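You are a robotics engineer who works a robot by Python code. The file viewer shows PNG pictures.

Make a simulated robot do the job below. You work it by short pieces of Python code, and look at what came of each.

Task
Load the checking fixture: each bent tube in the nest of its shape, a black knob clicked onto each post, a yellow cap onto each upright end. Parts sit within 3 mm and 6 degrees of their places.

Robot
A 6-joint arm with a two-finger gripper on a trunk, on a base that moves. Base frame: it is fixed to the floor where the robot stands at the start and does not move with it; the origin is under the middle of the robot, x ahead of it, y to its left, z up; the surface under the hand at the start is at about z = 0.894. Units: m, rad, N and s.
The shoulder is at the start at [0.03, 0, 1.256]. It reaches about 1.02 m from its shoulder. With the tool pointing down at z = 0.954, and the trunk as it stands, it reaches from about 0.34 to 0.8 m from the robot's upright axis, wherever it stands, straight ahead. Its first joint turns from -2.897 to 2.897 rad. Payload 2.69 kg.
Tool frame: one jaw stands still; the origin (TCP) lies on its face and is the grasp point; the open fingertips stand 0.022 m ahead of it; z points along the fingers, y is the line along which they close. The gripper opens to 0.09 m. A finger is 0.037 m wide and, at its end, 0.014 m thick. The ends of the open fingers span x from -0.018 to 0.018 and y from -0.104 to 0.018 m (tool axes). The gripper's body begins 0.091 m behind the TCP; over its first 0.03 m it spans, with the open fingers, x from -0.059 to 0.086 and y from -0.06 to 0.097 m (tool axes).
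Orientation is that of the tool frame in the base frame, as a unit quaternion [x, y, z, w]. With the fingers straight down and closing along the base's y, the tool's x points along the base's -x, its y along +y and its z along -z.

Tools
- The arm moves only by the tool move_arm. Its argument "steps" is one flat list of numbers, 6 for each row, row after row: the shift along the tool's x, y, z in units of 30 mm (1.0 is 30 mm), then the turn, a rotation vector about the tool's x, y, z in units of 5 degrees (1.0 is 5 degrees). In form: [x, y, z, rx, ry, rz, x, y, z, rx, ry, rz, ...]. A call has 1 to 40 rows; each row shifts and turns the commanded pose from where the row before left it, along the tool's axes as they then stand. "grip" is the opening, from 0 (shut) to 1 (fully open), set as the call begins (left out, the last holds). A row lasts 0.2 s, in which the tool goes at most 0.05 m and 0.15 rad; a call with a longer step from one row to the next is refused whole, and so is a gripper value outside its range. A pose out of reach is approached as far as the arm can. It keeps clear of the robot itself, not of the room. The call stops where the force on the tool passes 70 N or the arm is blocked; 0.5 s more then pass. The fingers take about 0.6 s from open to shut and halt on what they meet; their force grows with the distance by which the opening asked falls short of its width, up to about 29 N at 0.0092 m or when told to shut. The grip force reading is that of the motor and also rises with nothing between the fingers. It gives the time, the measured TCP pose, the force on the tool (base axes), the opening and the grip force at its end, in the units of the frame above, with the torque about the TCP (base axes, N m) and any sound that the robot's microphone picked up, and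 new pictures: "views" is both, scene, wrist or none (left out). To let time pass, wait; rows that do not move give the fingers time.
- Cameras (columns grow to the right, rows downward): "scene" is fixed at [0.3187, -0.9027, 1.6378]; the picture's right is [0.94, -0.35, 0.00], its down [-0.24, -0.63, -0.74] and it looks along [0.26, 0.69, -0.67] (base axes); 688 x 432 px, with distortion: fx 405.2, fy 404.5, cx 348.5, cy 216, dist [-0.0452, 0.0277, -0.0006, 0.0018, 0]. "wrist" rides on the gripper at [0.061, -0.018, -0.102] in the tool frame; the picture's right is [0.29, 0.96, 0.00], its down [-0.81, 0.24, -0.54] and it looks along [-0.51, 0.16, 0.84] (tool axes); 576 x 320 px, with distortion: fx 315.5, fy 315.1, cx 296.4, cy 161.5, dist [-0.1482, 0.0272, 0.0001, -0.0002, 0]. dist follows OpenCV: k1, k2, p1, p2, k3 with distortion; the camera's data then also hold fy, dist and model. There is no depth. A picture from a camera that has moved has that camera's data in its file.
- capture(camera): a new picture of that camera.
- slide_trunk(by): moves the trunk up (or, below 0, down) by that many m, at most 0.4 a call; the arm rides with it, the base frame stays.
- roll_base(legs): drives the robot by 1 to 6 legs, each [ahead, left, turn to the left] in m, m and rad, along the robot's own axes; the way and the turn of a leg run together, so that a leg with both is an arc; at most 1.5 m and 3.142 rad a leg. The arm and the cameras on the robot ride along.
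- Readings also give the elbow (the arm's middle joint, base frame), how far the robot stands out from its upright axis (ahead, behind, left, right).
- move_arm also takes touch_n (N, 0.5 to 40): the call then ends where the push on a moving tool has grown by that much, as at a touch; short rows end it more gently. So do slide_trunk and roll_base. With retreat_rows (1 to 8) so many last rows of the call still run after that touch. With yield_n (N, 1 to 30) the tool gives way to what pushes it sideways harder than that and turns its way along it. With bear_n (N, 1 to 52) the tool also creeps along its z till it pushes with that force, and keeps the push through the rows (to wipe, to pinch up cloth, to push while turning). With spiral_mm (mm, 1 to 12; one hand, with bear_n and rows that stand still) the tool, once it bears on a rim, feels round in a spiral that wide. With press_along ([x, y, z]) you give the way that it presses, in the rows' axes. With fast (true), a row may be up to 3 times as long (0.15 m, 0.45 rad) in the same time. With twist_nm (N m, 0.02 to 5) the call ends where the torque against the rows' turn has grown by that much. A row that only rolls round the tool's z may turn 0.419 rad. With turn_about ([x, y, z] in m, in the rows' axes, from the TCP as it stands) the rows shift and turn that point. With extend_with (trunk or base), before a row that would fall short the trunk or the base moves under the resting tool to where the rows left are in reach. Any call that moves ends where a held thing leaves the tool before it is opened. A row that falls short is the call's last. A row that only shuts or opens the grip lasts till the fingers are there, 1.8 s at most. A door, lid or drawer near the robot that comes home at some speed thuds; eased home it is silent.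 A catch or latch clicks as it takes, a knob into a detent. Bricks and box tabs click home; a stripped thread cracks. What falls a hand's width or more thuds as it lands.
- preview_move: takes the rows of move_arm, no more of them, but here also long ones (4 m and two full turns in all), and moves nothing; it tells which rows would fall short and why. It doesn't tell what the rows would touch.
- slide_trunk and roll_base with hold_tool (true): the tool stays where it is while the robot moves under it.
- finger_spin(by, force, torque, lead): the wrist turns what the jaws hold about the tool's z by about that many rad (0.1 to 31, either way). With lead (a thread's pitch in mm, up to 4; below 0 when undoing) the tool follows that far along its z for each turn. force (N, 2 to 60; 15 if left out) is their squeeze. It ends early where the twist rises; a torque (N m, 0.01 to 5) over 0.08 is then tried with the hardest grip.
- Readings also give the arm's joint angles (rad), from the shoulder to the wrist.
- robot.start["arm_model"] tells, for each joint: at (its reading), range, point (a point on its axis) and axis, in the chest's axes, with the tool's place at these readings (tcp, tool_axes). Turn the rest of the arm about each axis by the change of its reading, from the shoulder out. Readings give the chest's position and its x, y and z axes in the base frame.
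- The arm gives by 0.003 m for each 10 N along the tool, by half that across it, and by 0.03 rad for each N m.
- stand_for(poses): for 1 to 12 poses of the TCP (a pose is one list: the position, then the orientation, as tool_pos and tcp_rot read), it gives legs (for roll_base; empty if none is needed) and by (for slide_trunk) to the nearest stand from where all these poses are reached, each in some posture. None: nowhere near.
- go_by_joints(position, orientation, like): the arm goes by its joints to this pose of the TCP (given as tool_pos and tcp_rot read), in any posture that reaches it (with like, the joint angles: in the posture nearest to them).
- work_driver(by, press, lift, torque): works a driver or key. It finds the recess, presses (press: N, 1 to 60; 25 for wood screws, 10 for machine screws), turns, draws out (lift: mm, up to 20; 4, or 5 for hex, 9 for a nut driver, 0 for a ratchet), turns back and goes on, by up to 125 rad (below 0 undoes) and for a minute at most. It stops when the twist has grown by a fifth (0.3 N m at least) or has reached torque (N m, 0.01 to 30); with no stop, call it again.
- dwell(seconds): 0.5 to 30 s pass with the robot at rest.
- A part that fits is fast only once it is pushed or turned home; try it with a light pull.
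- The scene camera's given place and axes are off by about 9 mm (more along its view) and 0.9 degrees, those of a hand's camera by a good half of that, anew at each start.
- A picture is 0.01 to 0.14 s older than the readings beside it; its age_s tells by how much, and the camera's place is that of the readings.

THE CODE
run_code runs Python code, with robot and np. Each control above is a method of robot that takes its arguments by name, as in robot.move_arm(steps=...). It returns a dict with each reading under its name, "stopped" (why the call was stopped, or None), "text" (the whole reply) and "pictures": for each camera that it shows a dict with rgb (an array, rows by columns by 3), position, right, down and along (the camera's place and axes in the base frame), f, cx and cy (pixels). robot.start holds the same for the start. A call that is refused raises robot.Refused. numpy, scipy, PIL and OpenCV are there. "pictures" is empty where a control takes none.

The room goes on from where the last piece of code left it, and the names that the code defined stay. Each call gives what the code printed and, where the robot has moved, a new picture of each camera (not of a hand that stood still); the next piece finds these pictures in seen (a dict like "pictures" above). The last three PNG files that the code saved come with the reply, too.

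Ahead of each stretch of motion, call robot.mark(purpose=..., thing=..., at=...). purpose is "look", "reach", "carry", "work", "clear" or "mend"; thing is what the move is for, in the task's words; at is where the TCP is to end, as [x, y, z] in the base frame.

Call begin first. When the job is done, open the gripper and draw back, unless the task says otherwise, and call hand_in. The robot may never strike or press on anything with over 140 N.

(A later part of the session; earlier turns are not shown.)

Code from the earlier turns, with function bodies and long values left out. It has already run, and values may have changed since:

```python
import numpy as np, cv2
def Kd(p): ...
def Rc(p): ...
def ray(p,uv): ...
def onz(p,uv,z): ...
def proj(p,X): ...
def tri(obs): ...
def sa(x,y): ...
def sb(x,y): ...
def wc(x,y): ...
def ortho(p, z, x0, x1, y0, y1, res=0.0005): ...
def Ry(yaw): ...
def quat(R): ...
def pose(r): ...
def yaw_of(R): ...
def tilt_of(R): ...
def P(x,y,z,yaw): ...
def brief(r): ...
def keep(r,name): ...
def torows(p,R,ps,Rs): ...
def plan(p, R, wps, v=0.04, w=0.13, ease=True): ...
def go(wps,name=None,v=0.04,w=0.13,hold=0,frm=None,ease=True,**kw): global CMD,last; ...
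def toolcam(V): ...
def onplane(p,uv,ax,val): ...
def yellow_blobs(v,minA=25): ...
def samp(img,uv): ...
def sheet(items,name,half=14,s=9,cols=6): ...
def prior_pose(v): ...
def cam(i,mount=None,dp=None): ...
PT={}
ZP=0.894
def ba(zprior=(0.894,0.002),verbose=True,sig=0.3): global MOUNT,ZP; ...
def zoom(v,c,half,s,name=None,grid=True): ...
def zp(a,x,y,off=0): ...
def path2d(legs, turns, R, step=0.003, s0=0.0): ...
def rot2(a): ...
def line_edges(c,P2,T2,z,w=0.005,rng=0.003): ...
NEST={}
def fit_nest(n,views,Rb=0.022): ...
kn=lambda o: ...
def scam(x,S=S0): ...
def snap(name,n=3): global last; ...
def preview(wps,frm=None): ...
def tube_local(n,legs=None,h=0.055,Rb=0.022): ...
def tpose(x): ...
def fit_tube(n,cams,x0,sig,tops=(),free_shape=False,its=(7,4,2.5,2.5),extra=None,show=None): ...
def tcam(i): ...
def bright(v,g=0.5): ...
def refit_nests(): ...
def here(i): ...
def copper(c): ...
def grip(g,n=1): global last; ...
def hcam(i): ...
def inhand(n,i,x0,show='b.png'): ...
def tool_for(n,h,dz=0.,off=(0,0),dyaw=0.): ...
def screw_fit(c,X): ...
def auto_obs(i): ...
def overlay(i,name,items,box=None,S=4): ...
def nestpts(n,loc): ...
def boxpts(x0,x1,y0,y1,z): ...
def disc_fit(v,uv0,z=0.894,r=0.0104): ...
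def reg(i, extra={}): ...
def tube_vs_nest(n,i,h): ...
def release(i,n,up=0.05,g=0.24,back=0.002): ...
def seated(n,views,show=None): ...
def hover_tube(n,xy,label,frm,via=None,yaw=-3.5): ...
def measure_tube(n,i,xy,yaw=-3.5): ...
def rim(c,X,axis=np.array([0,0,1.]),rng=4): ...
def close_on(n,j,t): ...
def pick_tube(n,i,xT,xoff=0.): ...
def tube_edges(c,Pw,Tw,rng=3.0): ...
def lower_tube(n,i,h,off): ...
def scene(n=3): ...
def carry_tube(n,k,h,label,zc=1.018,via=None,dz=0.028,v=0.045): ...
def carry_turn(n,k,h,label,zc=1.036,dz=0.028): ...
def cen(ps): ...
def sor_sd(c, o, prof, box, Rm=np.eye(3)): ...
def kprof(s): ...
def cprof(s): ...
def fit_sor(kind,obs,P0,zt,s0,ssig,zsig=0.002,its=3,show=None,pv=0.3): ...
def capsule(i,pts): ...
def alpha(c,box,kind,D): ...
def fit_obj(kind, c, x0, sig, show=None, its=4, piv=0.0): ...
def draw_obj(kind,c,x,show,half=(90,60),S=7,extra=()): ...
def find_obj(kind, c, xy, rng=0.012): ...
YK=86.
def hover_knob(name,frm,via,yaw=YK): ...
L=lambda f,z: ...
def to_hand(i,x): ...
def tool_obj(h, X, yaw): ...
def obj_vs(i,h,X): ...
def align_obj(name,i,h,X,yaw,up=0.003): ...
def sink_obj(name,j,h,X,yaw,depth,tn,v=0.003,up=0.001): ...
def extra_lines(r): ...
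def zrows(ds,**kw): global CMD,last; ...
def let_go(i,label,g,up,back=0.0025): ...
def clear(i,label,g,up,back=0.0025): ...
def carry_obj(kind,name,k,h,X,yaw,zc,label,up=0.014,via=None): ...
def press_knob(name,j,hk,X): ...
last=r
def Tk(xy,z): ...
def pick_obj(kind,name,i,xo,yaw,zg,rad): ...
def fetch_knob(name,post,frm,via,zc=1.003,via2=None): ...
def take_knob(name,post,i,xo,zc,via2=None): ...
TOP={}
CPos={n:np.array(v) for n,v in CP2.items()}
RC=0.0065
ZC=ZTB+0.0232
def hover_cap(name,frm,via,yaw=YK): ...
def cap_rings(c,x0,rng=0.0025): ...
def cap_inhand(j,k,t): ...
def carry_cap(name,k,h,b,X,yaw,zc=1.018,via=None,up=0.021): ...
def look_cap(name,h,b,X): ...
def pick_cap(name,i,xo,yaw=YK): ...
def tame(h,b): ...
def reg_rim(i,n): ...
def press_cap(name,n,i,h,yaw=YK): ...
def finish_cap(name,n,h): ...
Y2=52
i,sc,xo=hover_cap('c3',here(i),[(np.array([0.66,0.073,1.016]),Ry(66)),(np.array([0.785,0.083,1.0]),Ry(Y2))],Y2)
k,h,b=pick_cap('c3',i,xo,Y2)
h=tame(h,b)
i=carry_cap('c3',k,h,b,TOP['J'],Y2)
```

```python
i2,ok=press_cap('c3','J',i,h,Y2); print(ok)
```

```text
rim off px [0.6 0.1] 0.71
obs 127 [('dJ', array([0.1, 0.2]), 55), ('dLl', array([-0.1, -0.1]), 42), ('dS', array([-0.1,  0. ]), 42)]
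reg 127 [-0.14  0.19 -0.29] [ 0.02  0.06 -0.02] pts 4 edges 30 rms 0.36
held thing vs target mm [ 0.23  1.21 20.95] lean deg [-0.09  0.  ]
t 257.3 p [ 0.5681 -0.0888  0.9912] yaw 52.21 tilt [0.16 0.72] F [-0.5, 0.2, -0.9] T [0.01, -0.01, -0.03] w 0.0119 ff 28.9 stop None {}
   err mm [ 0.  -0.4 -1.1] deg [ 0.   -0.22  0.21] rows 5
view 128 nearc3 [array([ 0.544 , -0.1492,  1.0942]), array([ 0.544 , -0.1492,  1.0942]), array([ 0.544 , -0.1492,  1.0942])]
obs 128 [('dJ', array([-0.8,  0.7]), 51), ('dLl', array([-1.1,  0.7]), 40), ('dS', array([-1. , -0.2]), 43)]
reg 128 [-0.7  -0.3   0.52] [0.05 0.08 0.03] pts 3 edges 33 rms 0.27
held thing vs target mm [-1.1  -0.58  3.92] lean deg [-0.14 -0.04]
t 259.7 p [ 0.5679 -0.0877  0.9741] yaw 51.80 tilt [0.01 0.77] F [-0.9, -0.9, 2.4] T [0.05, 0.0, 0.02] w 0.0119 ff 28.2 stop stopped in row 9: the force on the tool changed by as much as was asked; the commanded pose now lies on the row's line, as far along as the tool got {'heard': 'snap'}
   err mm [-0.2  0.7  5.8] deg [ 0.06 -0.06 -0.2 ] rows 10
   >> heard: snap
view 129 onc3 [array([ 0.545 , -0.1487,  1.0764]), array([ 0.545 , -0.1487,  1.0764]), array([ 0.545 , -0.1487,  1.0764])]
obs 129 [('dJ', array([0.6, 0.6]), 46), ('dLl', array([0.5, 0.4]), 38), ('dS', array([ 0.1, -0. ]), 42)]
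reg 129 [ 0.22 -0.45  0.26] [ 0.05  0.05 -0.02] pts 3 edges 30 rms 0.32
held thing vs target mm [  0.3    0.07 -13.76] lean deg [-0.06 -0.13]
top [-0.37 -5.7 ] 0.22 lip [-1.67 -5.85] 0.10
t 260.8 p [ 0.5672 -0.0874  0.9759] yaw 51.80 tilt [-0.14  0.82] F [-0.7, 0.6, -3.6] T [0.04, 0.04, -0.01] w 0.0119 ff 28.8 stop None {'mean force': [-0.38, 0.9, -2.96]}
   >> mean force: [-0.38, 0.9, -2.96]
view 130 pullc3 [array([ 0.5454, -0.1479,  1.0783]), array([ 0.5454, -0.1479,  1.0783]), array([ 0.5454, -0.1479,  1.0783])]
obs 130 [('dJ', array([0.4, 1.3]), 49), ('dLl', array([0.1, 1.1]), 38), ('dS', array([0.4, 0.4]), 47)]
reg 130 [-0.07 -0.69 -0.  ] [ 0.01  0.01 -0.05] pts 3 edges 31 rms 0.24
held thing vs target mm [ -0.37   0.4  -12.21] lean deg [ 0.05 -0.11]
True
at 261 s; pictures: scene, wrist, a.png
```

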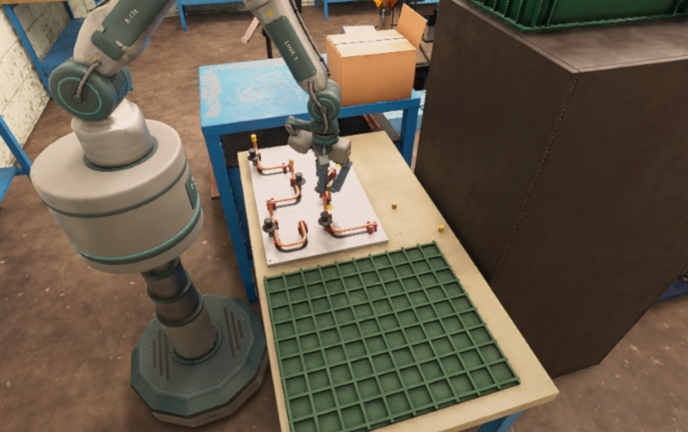

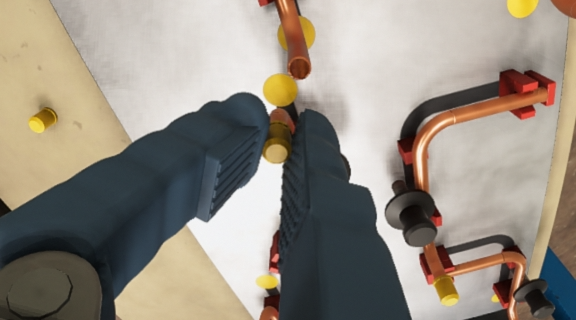

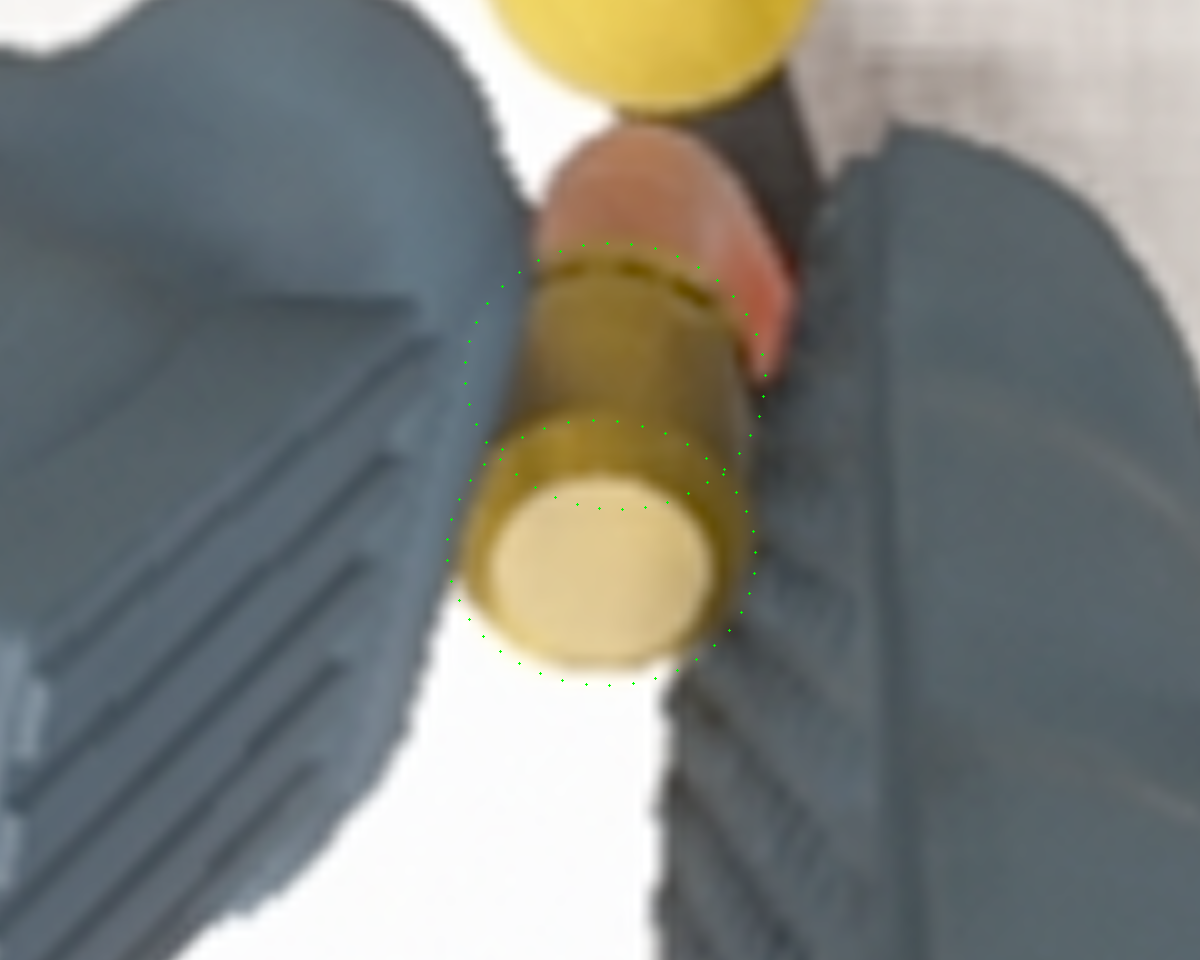

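```python
i=finish_cap('c3','J',h)
R=Ry(Y2); g=np.r_[CPos['c5'],ZC]+R[:,1]*(RC+0.0007)
preview([(np.array([0.70,-0.125,1.0]),R),(g,R),(np.r_[TOP['Ll'][:2],1.018],R),(np.r_[TOP['Ll'][:2],0.973],R)])
```

```text
t 261.4 p [ 0.5679 -0.0883  0.9762] yaw 51.59 tilt [-0.14  0.82] F [-0.9, -2.0, 1.2] T [0.02, 0.1, -0.01] w 0.0119 ff 29.0 stop None {}
view 131 setc3 [array([ 0.5448, -0.1481,  1.0775]), array([ 0.5448, -0.1481,  1.0775]), array([ 0.5448, -0.1481,  1.0775])]
obs 131 [('dJ', array([0. , 0.5]), 48), ('dLl', array([-0.,  0.]), 36), ('dS', array([-0.3,  0.2]), 49)]
reg 131 [-0.05 -0.05 -0.24] [-0.   -0.    0.02] pts 3 edges 31 rms 0.28
held thing vs target mm [ -0.21   0.33 -12.73] lean deg [ 0.03 -0.01]
t 262.2 p [ 0.5681 -0.0887  0.9758] yaw 51.59 tilt [-0.14  0.82] F [0.1, -0.1, 0.3] T [-0.01, 0.0, 0.0] w 0.027 ff 0.1 stop None {'mean force': [-0.5, -0.01, 0.82]}
t 263.3 p [ 0.5662 -0.0866  1.0098] yaw 51.59 tilt [-0.04  0.87] F [-0.4, -0.2, 0.3] T [0.0, 0.04, -0.01] w 0.027 ff 0.1 stop None {}
   err mm [-0.1  0.2  0.2] deg [ 0.15 -0.04 -0.03] rows 3
view 132 offc3 [array([ 0.5432, -0.1468,  1.1119]), array([ 0.5432, -0.1468,  1.1119]), array([ 0.5432, -0.1468,  1.1119])]
obs 132 [('dJ', array([-0.1,  1.7]), 55), ('dLl', array([-0.3,  1.4]), 39), ('dS', array([-0.3,  0.7]), 44)]
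reg 132 [-0.43 -0.84  0.03] [ 0.01  0.06 -0.  ] pts 3 edges 30 rms 0.30
top [572.82 -92.36] 0.11 lip [570.32 -90.46] 0.07
[ 0.5722 -0.0923  0.9503]
every row is in reach
at 263 s; pictures: scene, wrist
```

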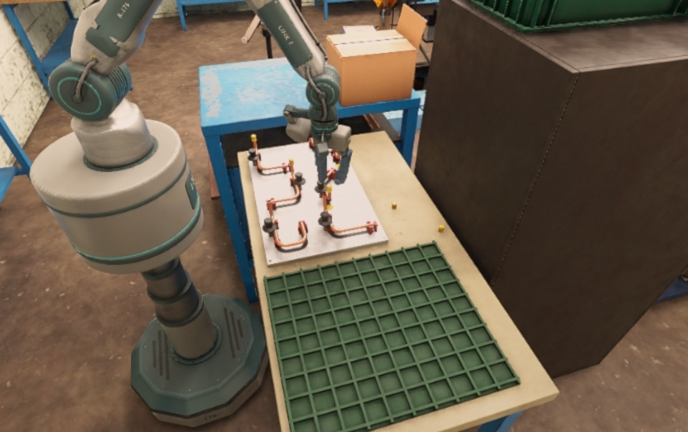

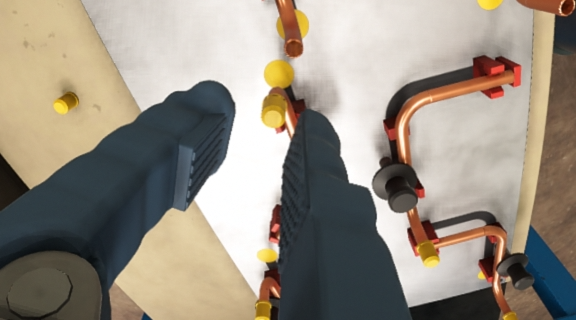

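```python
i,sc,xo=hover_cap('c5',here(i),[(np.array([0.70,-0.122,1.0]),Ry(Y2))],Y2); print(sc,xo)
```

```text
t 265.0 p [ 0.7391 -0.1328  0.9346] yaw 52.21 tilt [-0.36 -0.05] F [0.8, -0.3, 0.0] T [-0.01, 0.02, -0.03] w 0.027 ff 0.2 stop None {}
   err mm [0.7 0.8 0.4] deg [-0.05  0.36  0.21] rows 7
view 133 hovc5 [array([ 0.7167, -0.191 ,  1.037 ]), array([ 0.7167, -0.191 ,  1.037 ]), array([ 0.7167, -0.191 ,  1.037 ])]
found [ 0.7462 -0.1405  0.8773] score 0.66
c fit [ 0.7466 -0.1402  0.8779] [-0. -0.] sd [0.12 0.19 0.45 0.1  0.1 ] npx 556 rms 0.08
0.6566579634464752 [ 0.7466 -0.1402  0.8779 -0.0044 -0.0029]
at 265 s; pictures: scene, wrist, a.png
```

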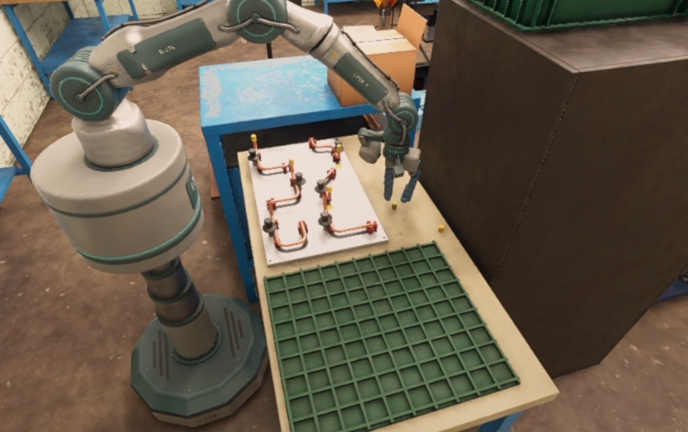

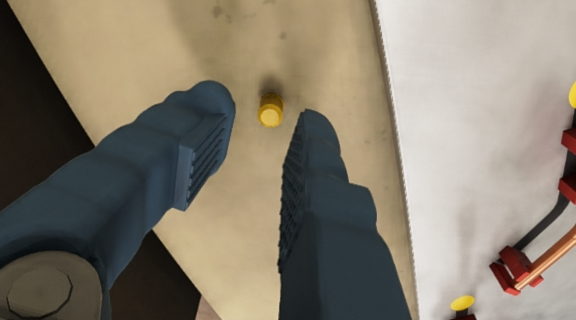

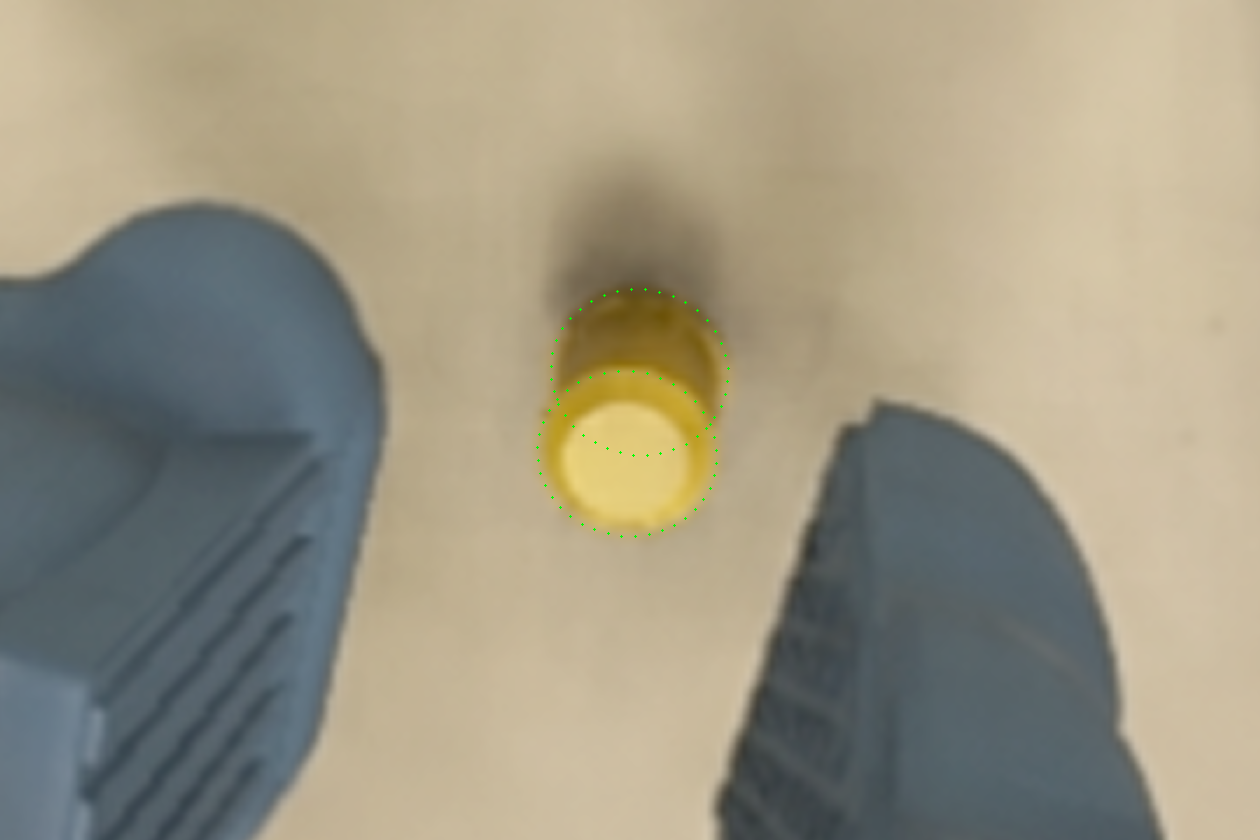

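```python
c=cam(i)
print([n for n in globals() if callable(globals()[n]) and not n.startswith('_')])
print(type(c), c.keys() if isinstance(c,dict) else dir(c))
```

```text
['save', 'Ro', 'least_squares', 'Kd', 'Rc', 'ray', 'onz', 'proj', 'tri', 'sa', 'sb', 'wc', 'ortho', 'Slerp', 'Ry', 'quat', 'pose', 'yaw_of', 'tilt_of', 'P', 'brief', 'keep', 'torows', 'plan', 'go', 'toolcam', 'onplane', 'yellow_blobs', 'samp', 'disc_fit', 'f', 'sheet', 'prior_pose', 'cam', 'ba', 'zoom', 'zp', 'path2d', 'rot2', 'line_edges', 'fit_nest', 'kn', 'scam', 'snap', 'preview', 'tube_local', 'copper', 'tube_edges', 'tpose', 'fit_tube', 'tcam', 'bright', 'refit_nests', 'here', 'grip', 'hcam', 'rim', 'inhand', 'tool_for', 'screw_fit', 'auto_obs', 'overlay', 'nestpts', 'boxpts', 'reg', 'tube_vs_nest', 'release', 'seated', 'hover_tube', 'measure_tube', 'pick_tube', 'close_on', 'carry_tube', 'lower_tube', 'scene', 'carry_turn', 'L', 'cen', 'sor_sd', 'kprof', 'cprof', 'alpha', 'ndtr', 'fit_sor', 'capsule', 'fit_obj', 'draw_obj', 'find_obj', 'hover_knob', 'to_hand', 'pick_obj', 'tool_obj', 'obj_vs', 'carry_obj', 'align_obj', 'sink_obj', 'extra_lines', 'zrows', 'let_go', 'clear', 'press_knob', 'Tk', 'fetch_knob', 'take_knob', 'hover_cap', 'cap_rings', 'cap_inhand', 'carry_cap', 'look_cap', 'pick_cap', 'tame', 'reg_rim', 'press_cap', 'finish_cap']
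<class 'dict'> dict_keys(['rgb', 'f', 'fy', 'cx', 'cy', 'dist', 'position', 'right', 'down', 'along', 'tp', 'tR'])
at 265 s; pictures: none, as the robot has not moved
```

```python
for px in [(385,60),(393,110),(405,180)]: print(onz(c,px,ZP) if onz.__code__.co_argcount==3 else onz(c,*px,ZP))
```

```text
[ 0.6834 -0.1464  0.8917]
[ 0.6856 -0.1192  0.8917]
[ 0.688  -0.072   0.8917]
at 265 s; pictures: none, as the robot has not moved
```

```python
k,h,b=pick_cap('c5',i,xo,Y2); h=tame(h,b); print(h)
```

```text
t 266.9 p [ 0.7398 -0.1363  0.9018] yaw 52.05 tilt [0.11 0.31] F [-1.1, 0.1, 0.8] T [0.02, 0.02, -0.04] w 0.027 ff 0.0 stop None {}
   err mm [-0.7 -0.8 -0.6] deg [ 0.31 -0.11  0.05] rows 9
view 134 atc5 [array([ 0.7171, -0.1953,  1.0044]), array([ 0.7171, -0.1953,  1.0044]), array([ 0.7171, -0.1953,  1.0044])]
obs 134 []
reg 134 [ 0.06 -0.07 -0.21] [-0.01 -0.01 -0.  ] pts 0 edges 13 rms 0.12
c fit [ 0.7458 -0.1405  0.878 ] [-0.  0.] sd [0.18 0.27 0.48 0.1  0.1 ] npx 378 rms 0.09
in hand frame [-0.0001 -0.0072 -0.0237  0.0487  0.2725]
t 267.7 p [ 0.7402 -0.1368  0.9018] yaw 52.05 tilt [0.06 0.41] F [-1.2, 1.1, 2.1] T [-0.01, 0.03, 0.02] w 0.0114 ff 28.9 stop None {'mean force': [-0.83, 1.19, 2.19]}
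view 135 grc5 [array([ 0.7185, -0.1963,  1.0039]), array([ 0.7185, -0.1963,  1.0039]), array([ 0.7185, -0.1963,  1.0039])]
c fit [-0.0001 -0.0072 -0.0237] [0.   0.01] sd [0.15 0.06 0.2  0.1  0.1 ] npx 380 rms 0.10
top [-0.15 -7.4 ] 0.22 lip [-0.15 -7.5 ] 0.12
top [ 0.05 -5.85] 0.24 lip [-0.25 -5.3 ] 0.07
cap in hand [-0.0002 -0.0049 -0.0237  2.2848  1.0545]
[-0.0002 -0.0054 -0.0237  0.5712  0.5273]
at 268 s; pictures: scene, wrist, a.png, c.png
```

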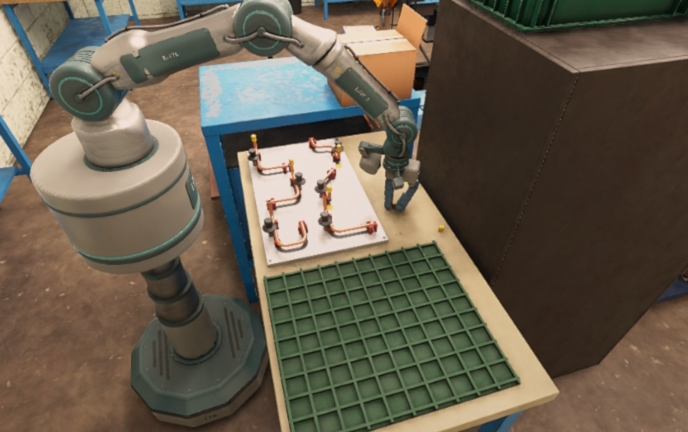

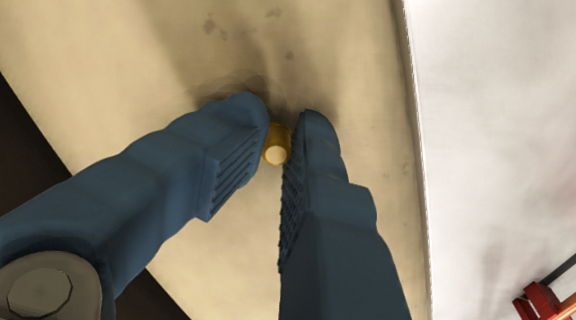

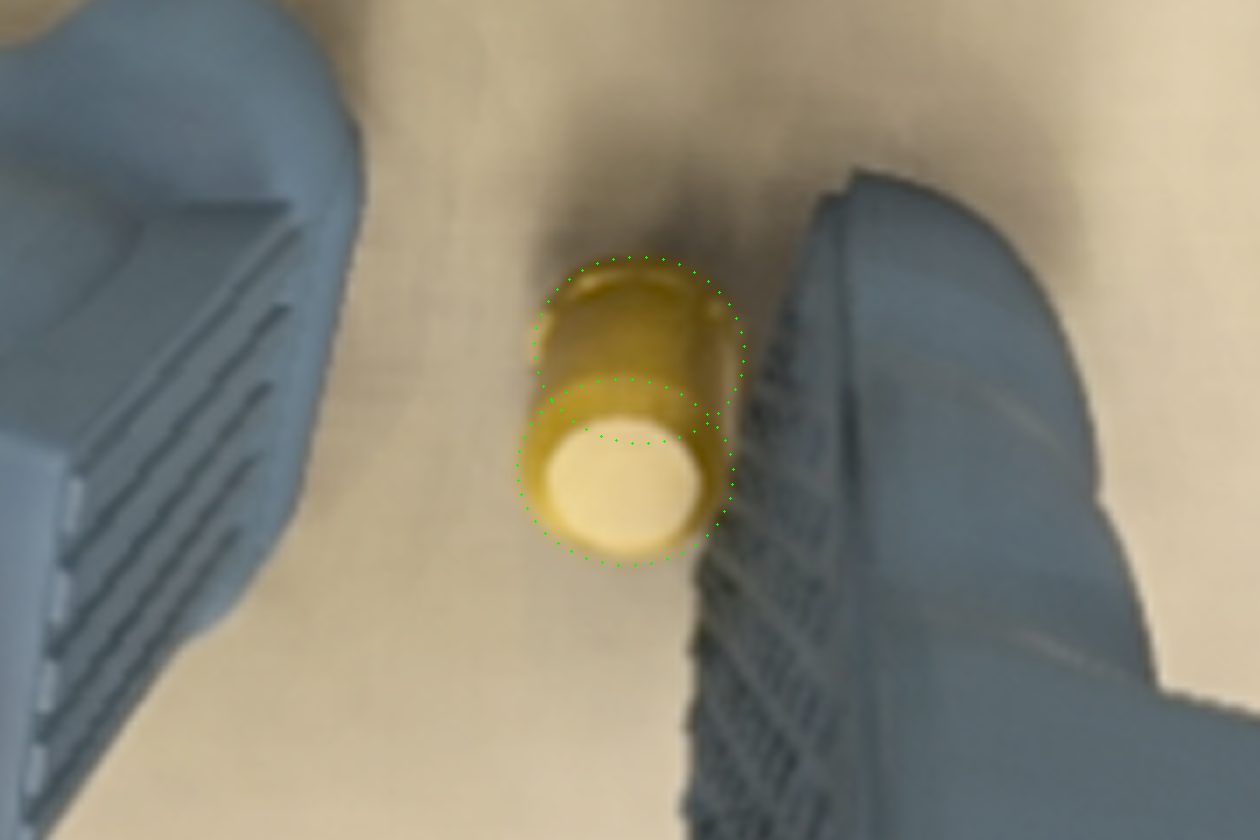

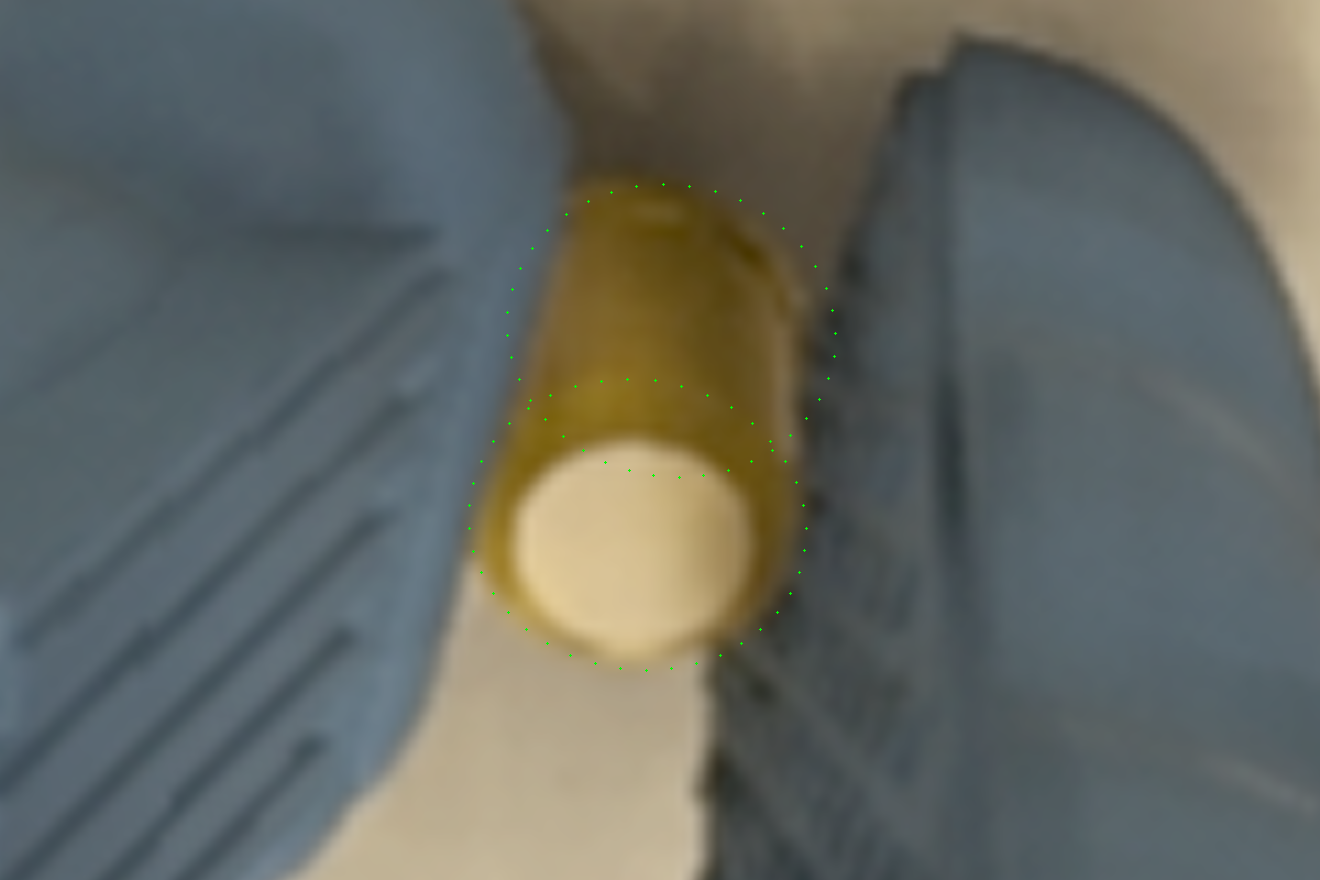

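```python
i=carry_cap('c5',k,h,b,TOP['Ll'],Y2)
```

```text
t 270.0 p [ 0.545  -0.1156  1.0088] yaw 52.10 tilt [ 0.51 -0.  ] F [-0.5, 0.1, -0.4] T [0.01, -0.02, -0.02] w 0.0114 ff 29.5 stop None {}
   err mm [-0.7  1.8 -0.4] deg [-0.07  0.26  0.1 ] rows 9
view 136 ovc5 [array([ 0.5206, -0.1756,  1.1115]), array([ 0.5206, -0.1756,  1.1115]), array([ 0.5206, -0.1756,  1.1115])]
obs 136 [('dLl', array([ 0.5, -0.3]), 32), ('dS', array([-0.2, -0.3]), 47), ('dU', array([-0.4,  0. ]), 42)]
reg 136 [0.07 0.05 0.42] [-0.02  0.01  0.06] pts 3 edges 35 rms 0.30
top [ 0.31 -5.84] 0.23 lip [-1.19 -5.74] 0.20
slip mm [0.27 0.01] [-0.93 -0.44]
held thing vs target mm [-0.95  1.4  21.08] lean deg [0.18 0.16]
at 270 s; pictures: scene, wrist, b.png
```

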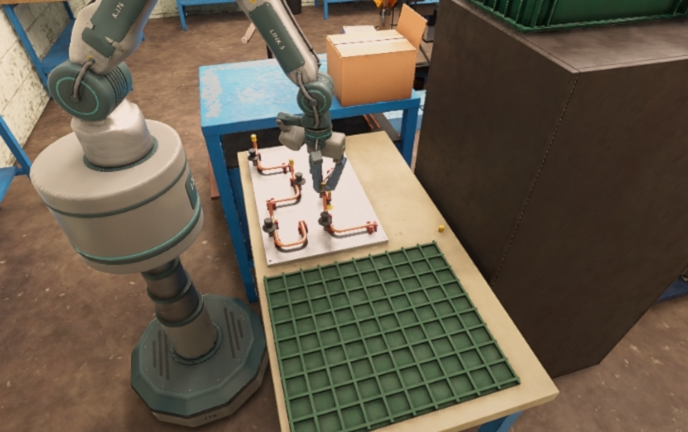

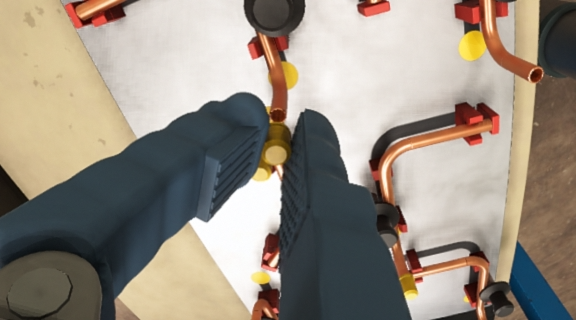

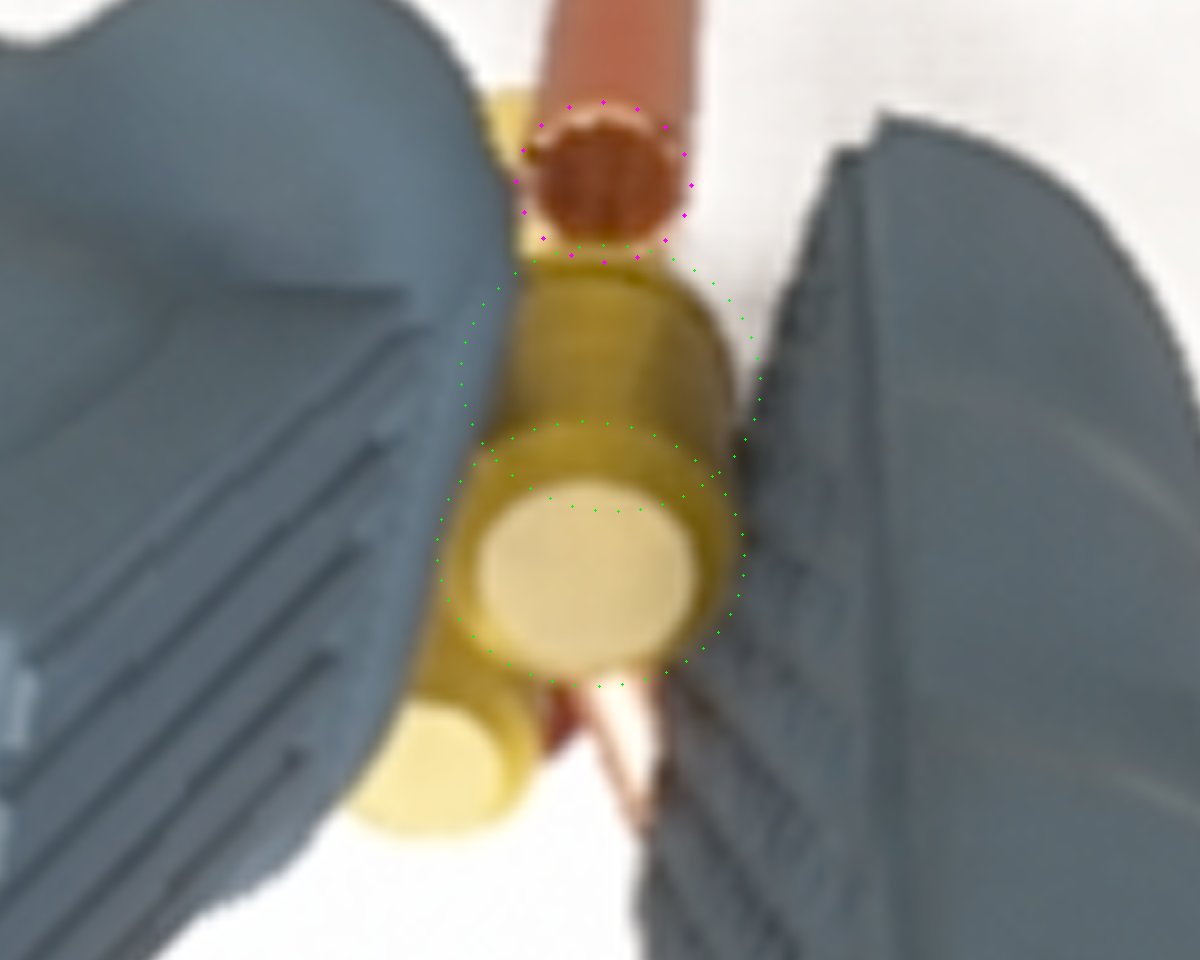

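```python
i2,ok=press_cap('c5','Ll',i,h,Y2); print(ok)
```

```text
rim off px [0.65 0.25] 0.62
obs 136 [('dLl', array([ 0.5, -0.1]), 31), ('dS', array([-0. , -0.1]), 47), ('dU', array([-0.2,  0. ]), 42)]
reg 136 [ 0.3  -0.09  0.37] [0.01 0.05 0.09] pts 4 edges 35 rms 0.37
held thing vs target mm [-0.73  1.27 21.02] lean deg [0.22 0.14]
t 271.3 p [ 0.5461 -0.1174  0.9917] yaw 51.70 tilt [ 1.12 -0.22] F [0.5, 0.2, -0.6] T [0.0, -0.01, -0.03] w 0.0114 ff 29.0 stop None {}
   err mm [ 0.4  0.  -0.5] deg [-0.28 -0.35 -0.31] rows 5
view 137 nearc5 [array([ 0.5198, -0.1769,  1.0942]), array([ 0.5198, -0.1769,  1.0942]), array([ 0.5198, -0.1769,  1.0942])]
obs 137 [('dLl', array([-0. , -1.3]), 38), ('dS', array([ 0.1, -0.6]), 43), ('dU', array([-0.2, -1.2]), 44)]
reg 137 [0.25 0.63 0.36] [ 0.02  0.03 -0.02] pts 3 edges 34 rms 0.14
held thing vs target mm [0.27 0.12 3.9 ] lean deg [-0.33  0.27]
t 273.4 p [ 0.5451 -0.1172  0.9746] yaw 52.05 tilt [0.56 0.15] F [-1.2, 2.1, -0.5] T [0.08, 0.06, -0.02] w 0.0114 ff 28.9 stop stopped in row 8: the force on the tool changed by as much as was asked; the commanded pose now lies on the row's line, as far along as the tool got {'heard': 'snap'}
   err mm [-0.6  0.2  6.4] deg [0.08 0.21 0.06] rows 9
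   >> heard: snap
view 138 onc5 [array([ 0.5213, -0.1768,  1.0778]), array([ 0.5213, -0.1768,  1.0778]), array([ 0.5213, -0.1768,  1.0778])]
obs 138 [('dLl', array([0.9, 0.7]), 32), ('dS', array([-0.3,  0.5]), 36), ('dU', array([-0.1,  0.9]), 49)]
reg 138 [ 0.1  -0.45 -0.07] [-0.02  0.06  0.09] pts 3 edges 64 rms 0.31
held thing vs target mm [ -0.61  -0.09 -13.24] lean deg [ 0.29 -0.15]
top [ 0.21 -5.44] 0.24 lip [-0.89 -5.79] 0.19
t 274.5 p [ 0.5447 -0.1192  0.9762] yaw 52.05 tilt [0.56 0.15] F [-2.0, -2.3, -4.7] T [0.06, 0.07, -0.01] w 0.0114 ff 28.7 stop None {'mean force': [-1.72, -1.94, -4.96]}
   >> mean force: [-1.72, -1.94, -4.96]
view 139 pullc5 [array([ 0.5217, -0.1781,  1.0775]), array([ 0.5217, -0.1781,  1.0775]), array([ 0.5217, -0.1781,  1.0775])]
obs 139 [('dLl', array([-0.1, -1.3]), 32), ('dS', array([-0.6, -0.3]), 35), ('dU', array([-0.8, -1.4]), 48)]
reg 139 [0.1  0.84 0.3 ] [-0.01  0.12  0.03] pts 3 edges 63 rms 0.25
held thing vs target mm [ -0.58  -0.5  -12.22] lean deg [ 0.3  -0.12]
True
at 275 s; pictures: scene, wrist, a.png
```

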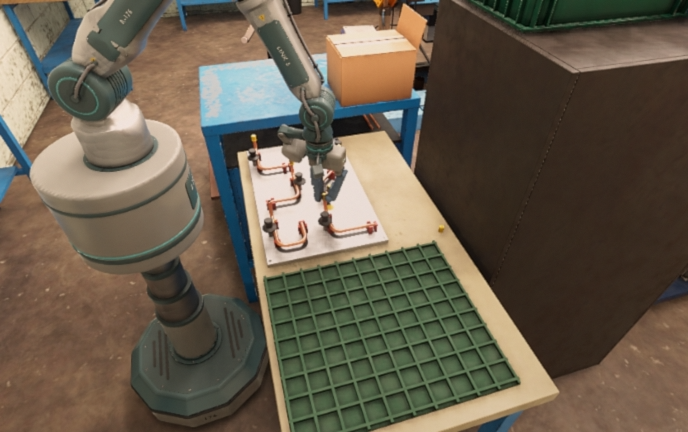

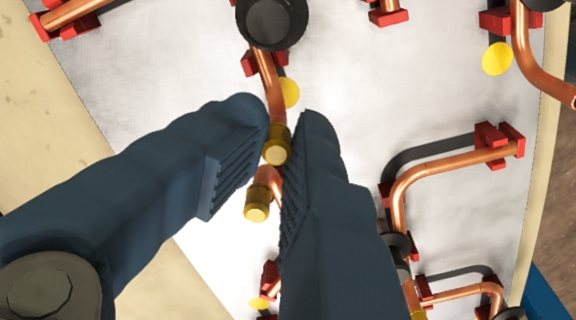

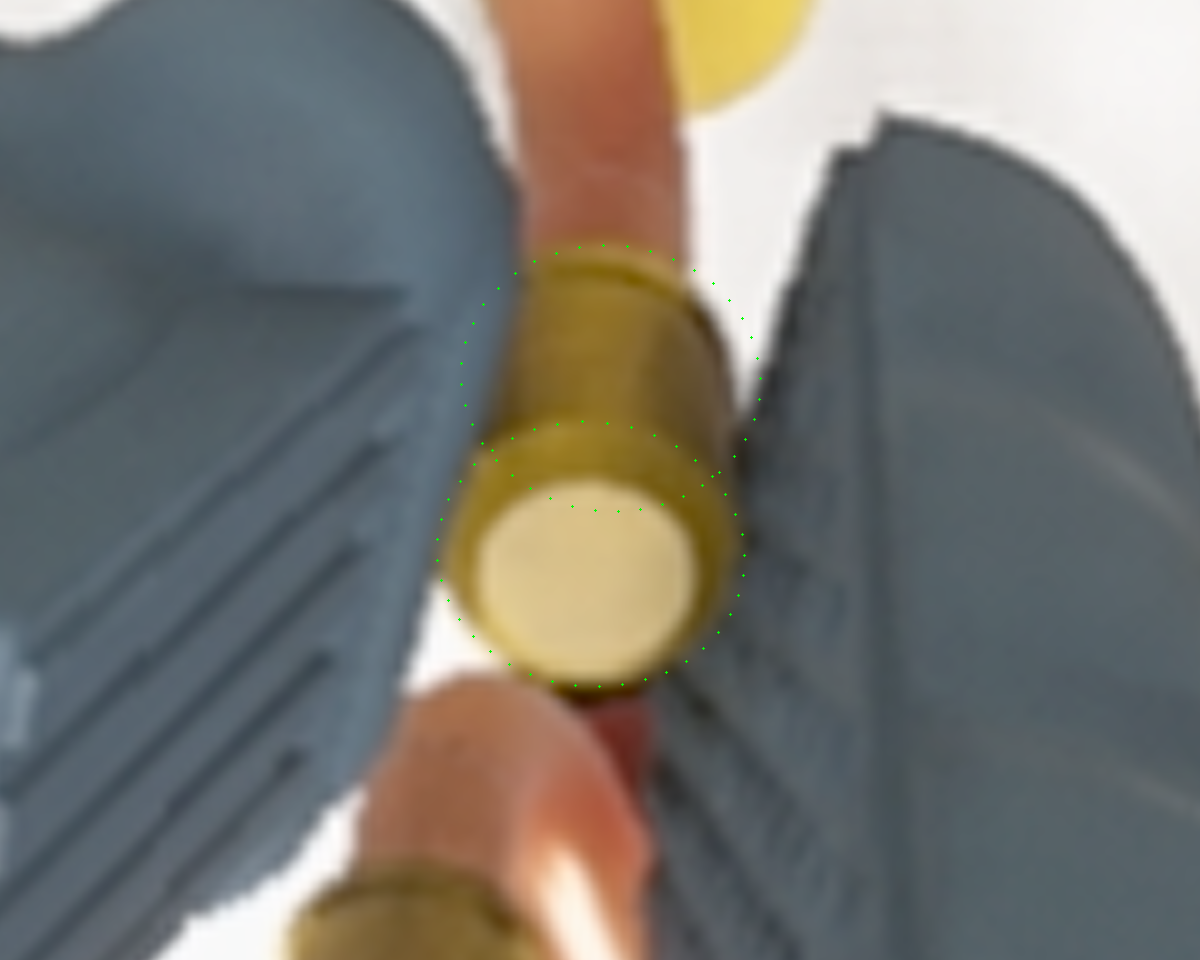

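```python
i=finish_cap('c5','Ll',h)
print(last['text'])
```

```text
t 275.2 p [ 0.544  -0.1166  0.9746] yaw 52.21 tilt [0.56 0.15] F [-1.3, 0.8, 2.2] T [0.04, 0.1, -0.03] w 0.0114 ff 28.7 stop None {}
view 140 setc5 [array([ 0.5214, -0.1772,  1.0759]), array([ 0.5214, -0.1772,  1.0759]), array([ 0.5214, -0.1772,  1.0759])]
obs 140 [('dLl', array([ 1.4, -0.1]), 32), ('dS', array([ 0.4, -0. ]), 36), ('dU', array([ 0.1, -0.1]), 48)]
reg 140 [ 0.53 -0.24  0.35] [-0.    0.07  0.01] pts 3 edges 64 rms 0.33
held thing vs target mm [ -0.65   0.13 -13.79] lean deg [ 0.24 -0.07]
t 275.8 p [ 0.5443 -0.1164  0.9744] yaw 52.10 tilt [0.46 0.35] F [-0.1, 1.6, 0.3] T [0.03, 0.01, 0.0] w 0.0269 ff 0.1 stop None {'mean force': [-1.25, 1.24, 1.02]}
t 276.8 p [ 0.5435 -0.1164  1.0086] yaw 52.10 tilt [0.51 0.25] F [0.2, -0.3, 0.2] T [0.03, -0.02, 0.01] w 0.0269 ff 0.1 stop None {}
   err mm [-0.1 -0.3  0.2] deg [ 0.11  0.02 -0.05] rows 3
view 141 offc5 [array([ 0.5202, -0.177 ,  1.1119]), array([ 0.5202, -0.177 ,  1.1119]), array([ 0.5202, -0.177 ,  1.1119])]
obs 141 [('dJ', array([-0.1,  0. ]), 31), ('dLl', array([ 0.6, -0.4]), 32), ('dS', array([ 0.1, -0.2]), 49), ('dU', array([-0.1, -0.3]), 42)]
reg 141 [0.13 0.08 0.17] [ 0.01  0.02 -0.01] pts 4 edges 36 rms 0.41
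top [ 550.07 -121.79] 0.12 lip [ 549.02 -122.19] 0.07
[ 0.5502 -0.1209  0.9503]
t: 276.8
tool_pos: [0.5435, -0.1164, 1.0086]
tcp_rot: [-0.439, 0.898, 0.0, 0.005]
contact_force: [0.2, -0.3, 0.2]
wrist_torque: [0.03, -0.02, 0.01]
grip_width: 0.0269
finger_force: 0.1
joint angles: [0.414, 0.639, 0.0, 2.002, 0.016, 0.492, -1.335]
elbow: [0.3408, -0.0293, 1.5578]
joints allow a turn about the tool's z of: [4.363, -1.571]
trunk travel left (down, up): [-0.325, 0.215]
robot x, y, heading: [0.0583, 0.0773, -0.001]
stands out: [0.544, 0.27, 0.27, 0.28]
chest position: [0.0646, 0.0785, 1.2547]
chest axes: [[1.0, 0.0015, -0.0029], [-0.0015, 1.0, 0.0011], [0.0029, -0.0011, 1.0]]
at 277 s; pictures: scene, wrist
```

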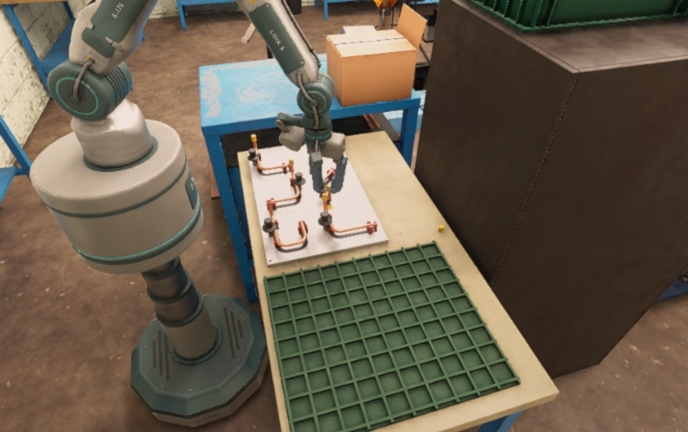

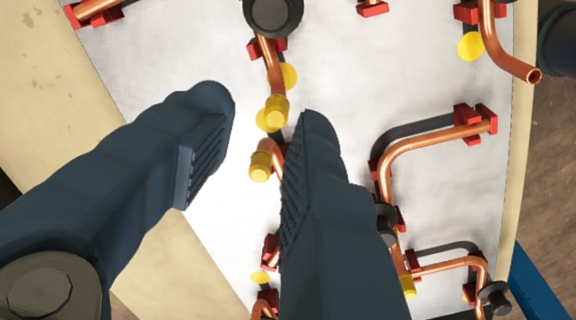

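```python
for yw in (52,70,86):
    R=Ry(yw); g=np.r_[CPos['c6'],ZC]+R[:,1]*(RC+0.0007)
    print(yw); preview([(np.array([0.76,-0.23,1.0]),R),(g+[0,0,0.04],R),(g,R),(np.r_[TOP['U'][:2],1.018],R),(np.r_[TOP['U'][:2],0.973],R)])
    ps=[list(g)+list(quat(R)),list(g+[0,0,0.05])+list(quat(R)),list(np.r_[TOP['U'][:2],1.018])+list(quat(R)),list(np.r_[TOP['U'][:2],0.97])+list(quat(R))]
    print(robot.stand_for(poses=[[float(v) for v in p] for p in ps])['text'])
print(NEST['U'], {k:v for k,v in PT.items() if 'U' in k})
```

```text
52
would fall short: row 2, 3 (row 2: the arm is stretched; short by 0.027 m and 0.0 rad; another posture of the arm reaches the last pose; with extend_with the robot looks for a place from which the rows are in reach)
legs: [[0.075, -0.375, 0.0]]
by: 0.0
70
would fall short: row 2, 3 (row 2: the arm is stretched; short by 0.027 m and 0.0 rad; another posture of the arm reaches the last pose; with extend_with the robot looks for a place from which the rows are in reach)
legs: [[0.075, -0.375, 0.0]]
by: 0.0
86
would fall short: row 2, 3 (row 2: the arm is stretched; short by 0.028 m and 0.0 rad; another posture of the arm reaches the last pose; with extend_with the robot looks for a place from which the rows are in reach)
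legs: [[0.075, -0.375, 0.0]]
by: 0.0
[  0.4118  -0.0951 -94.1851   0.1152   0.0696   0.0221] {'dU': array([ 0.4118, -0.0951,  0.8917]), 'pU': array([ 0.3963, -0.1438,  0.9327]), 'tU': array([ 0.6702, -0.3279,  0.9436]), 'eU': array([ 0.4111, -0.0954,  0.9645])}
at 277 s; pictures: scene, wrist
```

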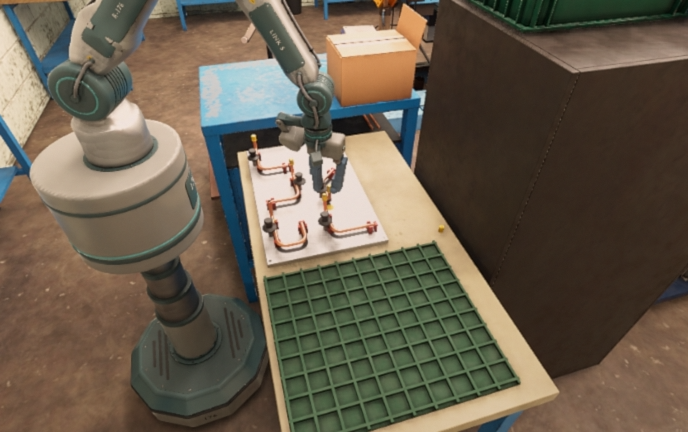

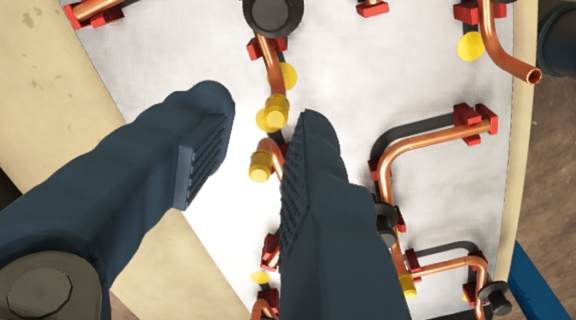

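```python
R=Ry(YK); g=np.r_[CPos['c6'],ZC]+R[:,1]*(RC+0.0007)
robot.mark(purpose='reach',thing='yellow cap',at=list(g))
r=robot.roll_base(legs=[[-0.016,-0.23,0]]); last=r; CMD=None; print(r['text'])
i=snap('rolled'); reg(i)
preview([(np.array([0.76,-0.28,1.0]),R),(g+[0,0,0.04],R),(g,R),(np.r_[TOP['U'][:2],1.018]+R[:,1]*0.0056,R),(np.r_[TOP['U'][:2],0.97]+R[:,1]*0.0056,R)])
```

```text
t: 278.9
tool_pos: [0.526, -0.3469, 1.009]
tcp_rot: [-0.438, 0.899, 0.0, 0.005]
contact_force: [0.5, -0.3, 0.0]
wrist_torque: [0.0, 0.02, 0.01]
grip_width: 0.0269
finger_force: 0.0
joint angles: [0.414, 0.639, 0.0, 2.0, 0.016, 0.492, -1.335]
elbow: [0.3254, -0.2579, 1.5594]
trunk travel left (down, up): [-0.325, 0.215]
robot x, y, heading: [0.0472, -0.1512, -0.0]
stands out: [0.544, 0.27, 0.27, 0.28]
chest position: [0.0475, -0.1502, 1.2567]
chest axes: [[1.0, -0.0014, -0.0029], [0.0014, 1.0, 0.0014], [0.0029, -0.0014, 1.0]]
view 142 rolled [array([ 0.5032, -0.4065,  1.1109]), array([ 0.5032, -0.4065,  1.1109]), array([ 0.5032, -0.4065,  1.1109])]
obs 142 [('sc3', array([ 0.2, -0.3])), ('sc4', array([-0.1, -0.2]))]
reg 142 [ 0.08  0.32 -0.01] [ 0.03  0.01 -0.02] pts 2 edges 67 rms 0.19
every row is in reach
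at 279 s; pictures: scene, wrist
```

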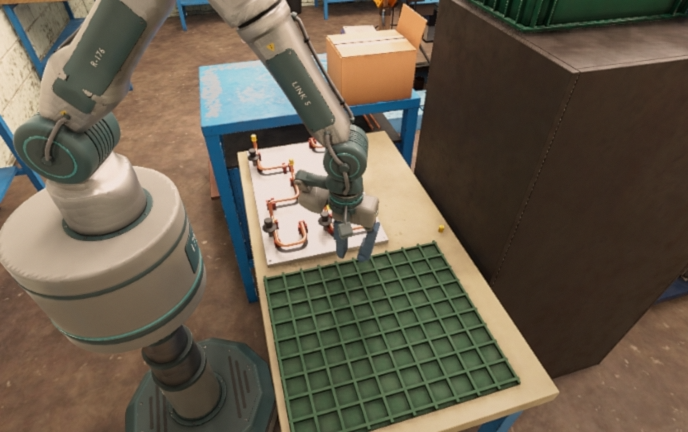

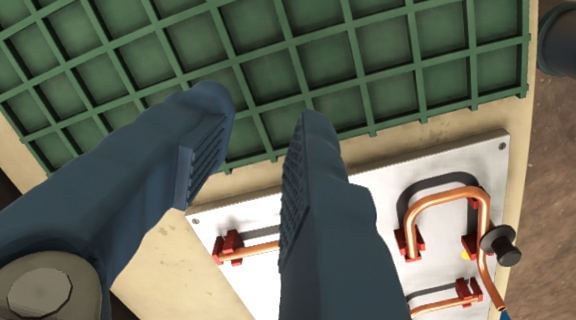

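```python
sc_=scam() if scam.__code__.co_argcount==0 else None
s=seen['scene']; print(s.keys())
print(onz(s,[(553,376)],0.0), onz(s,[(441,229)],0.887))
```

```text
dict_keys(['position', 'right', 'down', 'along', 'f', 'cx', 'cy', 'fy', 'dist', 'model', 'age_s', 'rgb'])
[ 1.4043 -0.4691  0.    ] [ 0.8216 -0.2689  0.887 ]
at 279 s; pictures: none, as the robot has not moved
```

```python
i,sc,xo=hover_cap('c6',here(i),[(np.array([0.765,-0.281,0.985]),Ry(YK))],YK); print(sc,xo)
```

```text
t 281.9 p [ 0.813  -0.2658  0.9338] yaw 86.03 tilt [0.01 0.16] F [0.4, -0.7, 0.3] T [0.03, -0.02, 0.01] w 0.0269 ff 0.0 stop None {}
   err mm [-0.5  0.2 -0.4] deg [ 0.16 -0.01  0.03] rows 10
view 143 hovc6 [array([ 0.8277, -0.328 ,  1.0358]), array([ 0.8277, -0.328 ,  1.0358]), array([ 0.8277, -0.328 ,  1.0358])]
found [ 0.8237 -0.2668  0.8773] score 0.97
c fit [ 0.8237 -0.2668  0.8782] [-0.    0.01] sd [0.06 0.22 0.46 0.1  0.1 ] npx 566 rms 0.10
0.968600608431117 [ 0.8237 -0.2668  0.8782 -0.0044  0.0057]
at 282 s; pictures: scene, wrist, a.png
```

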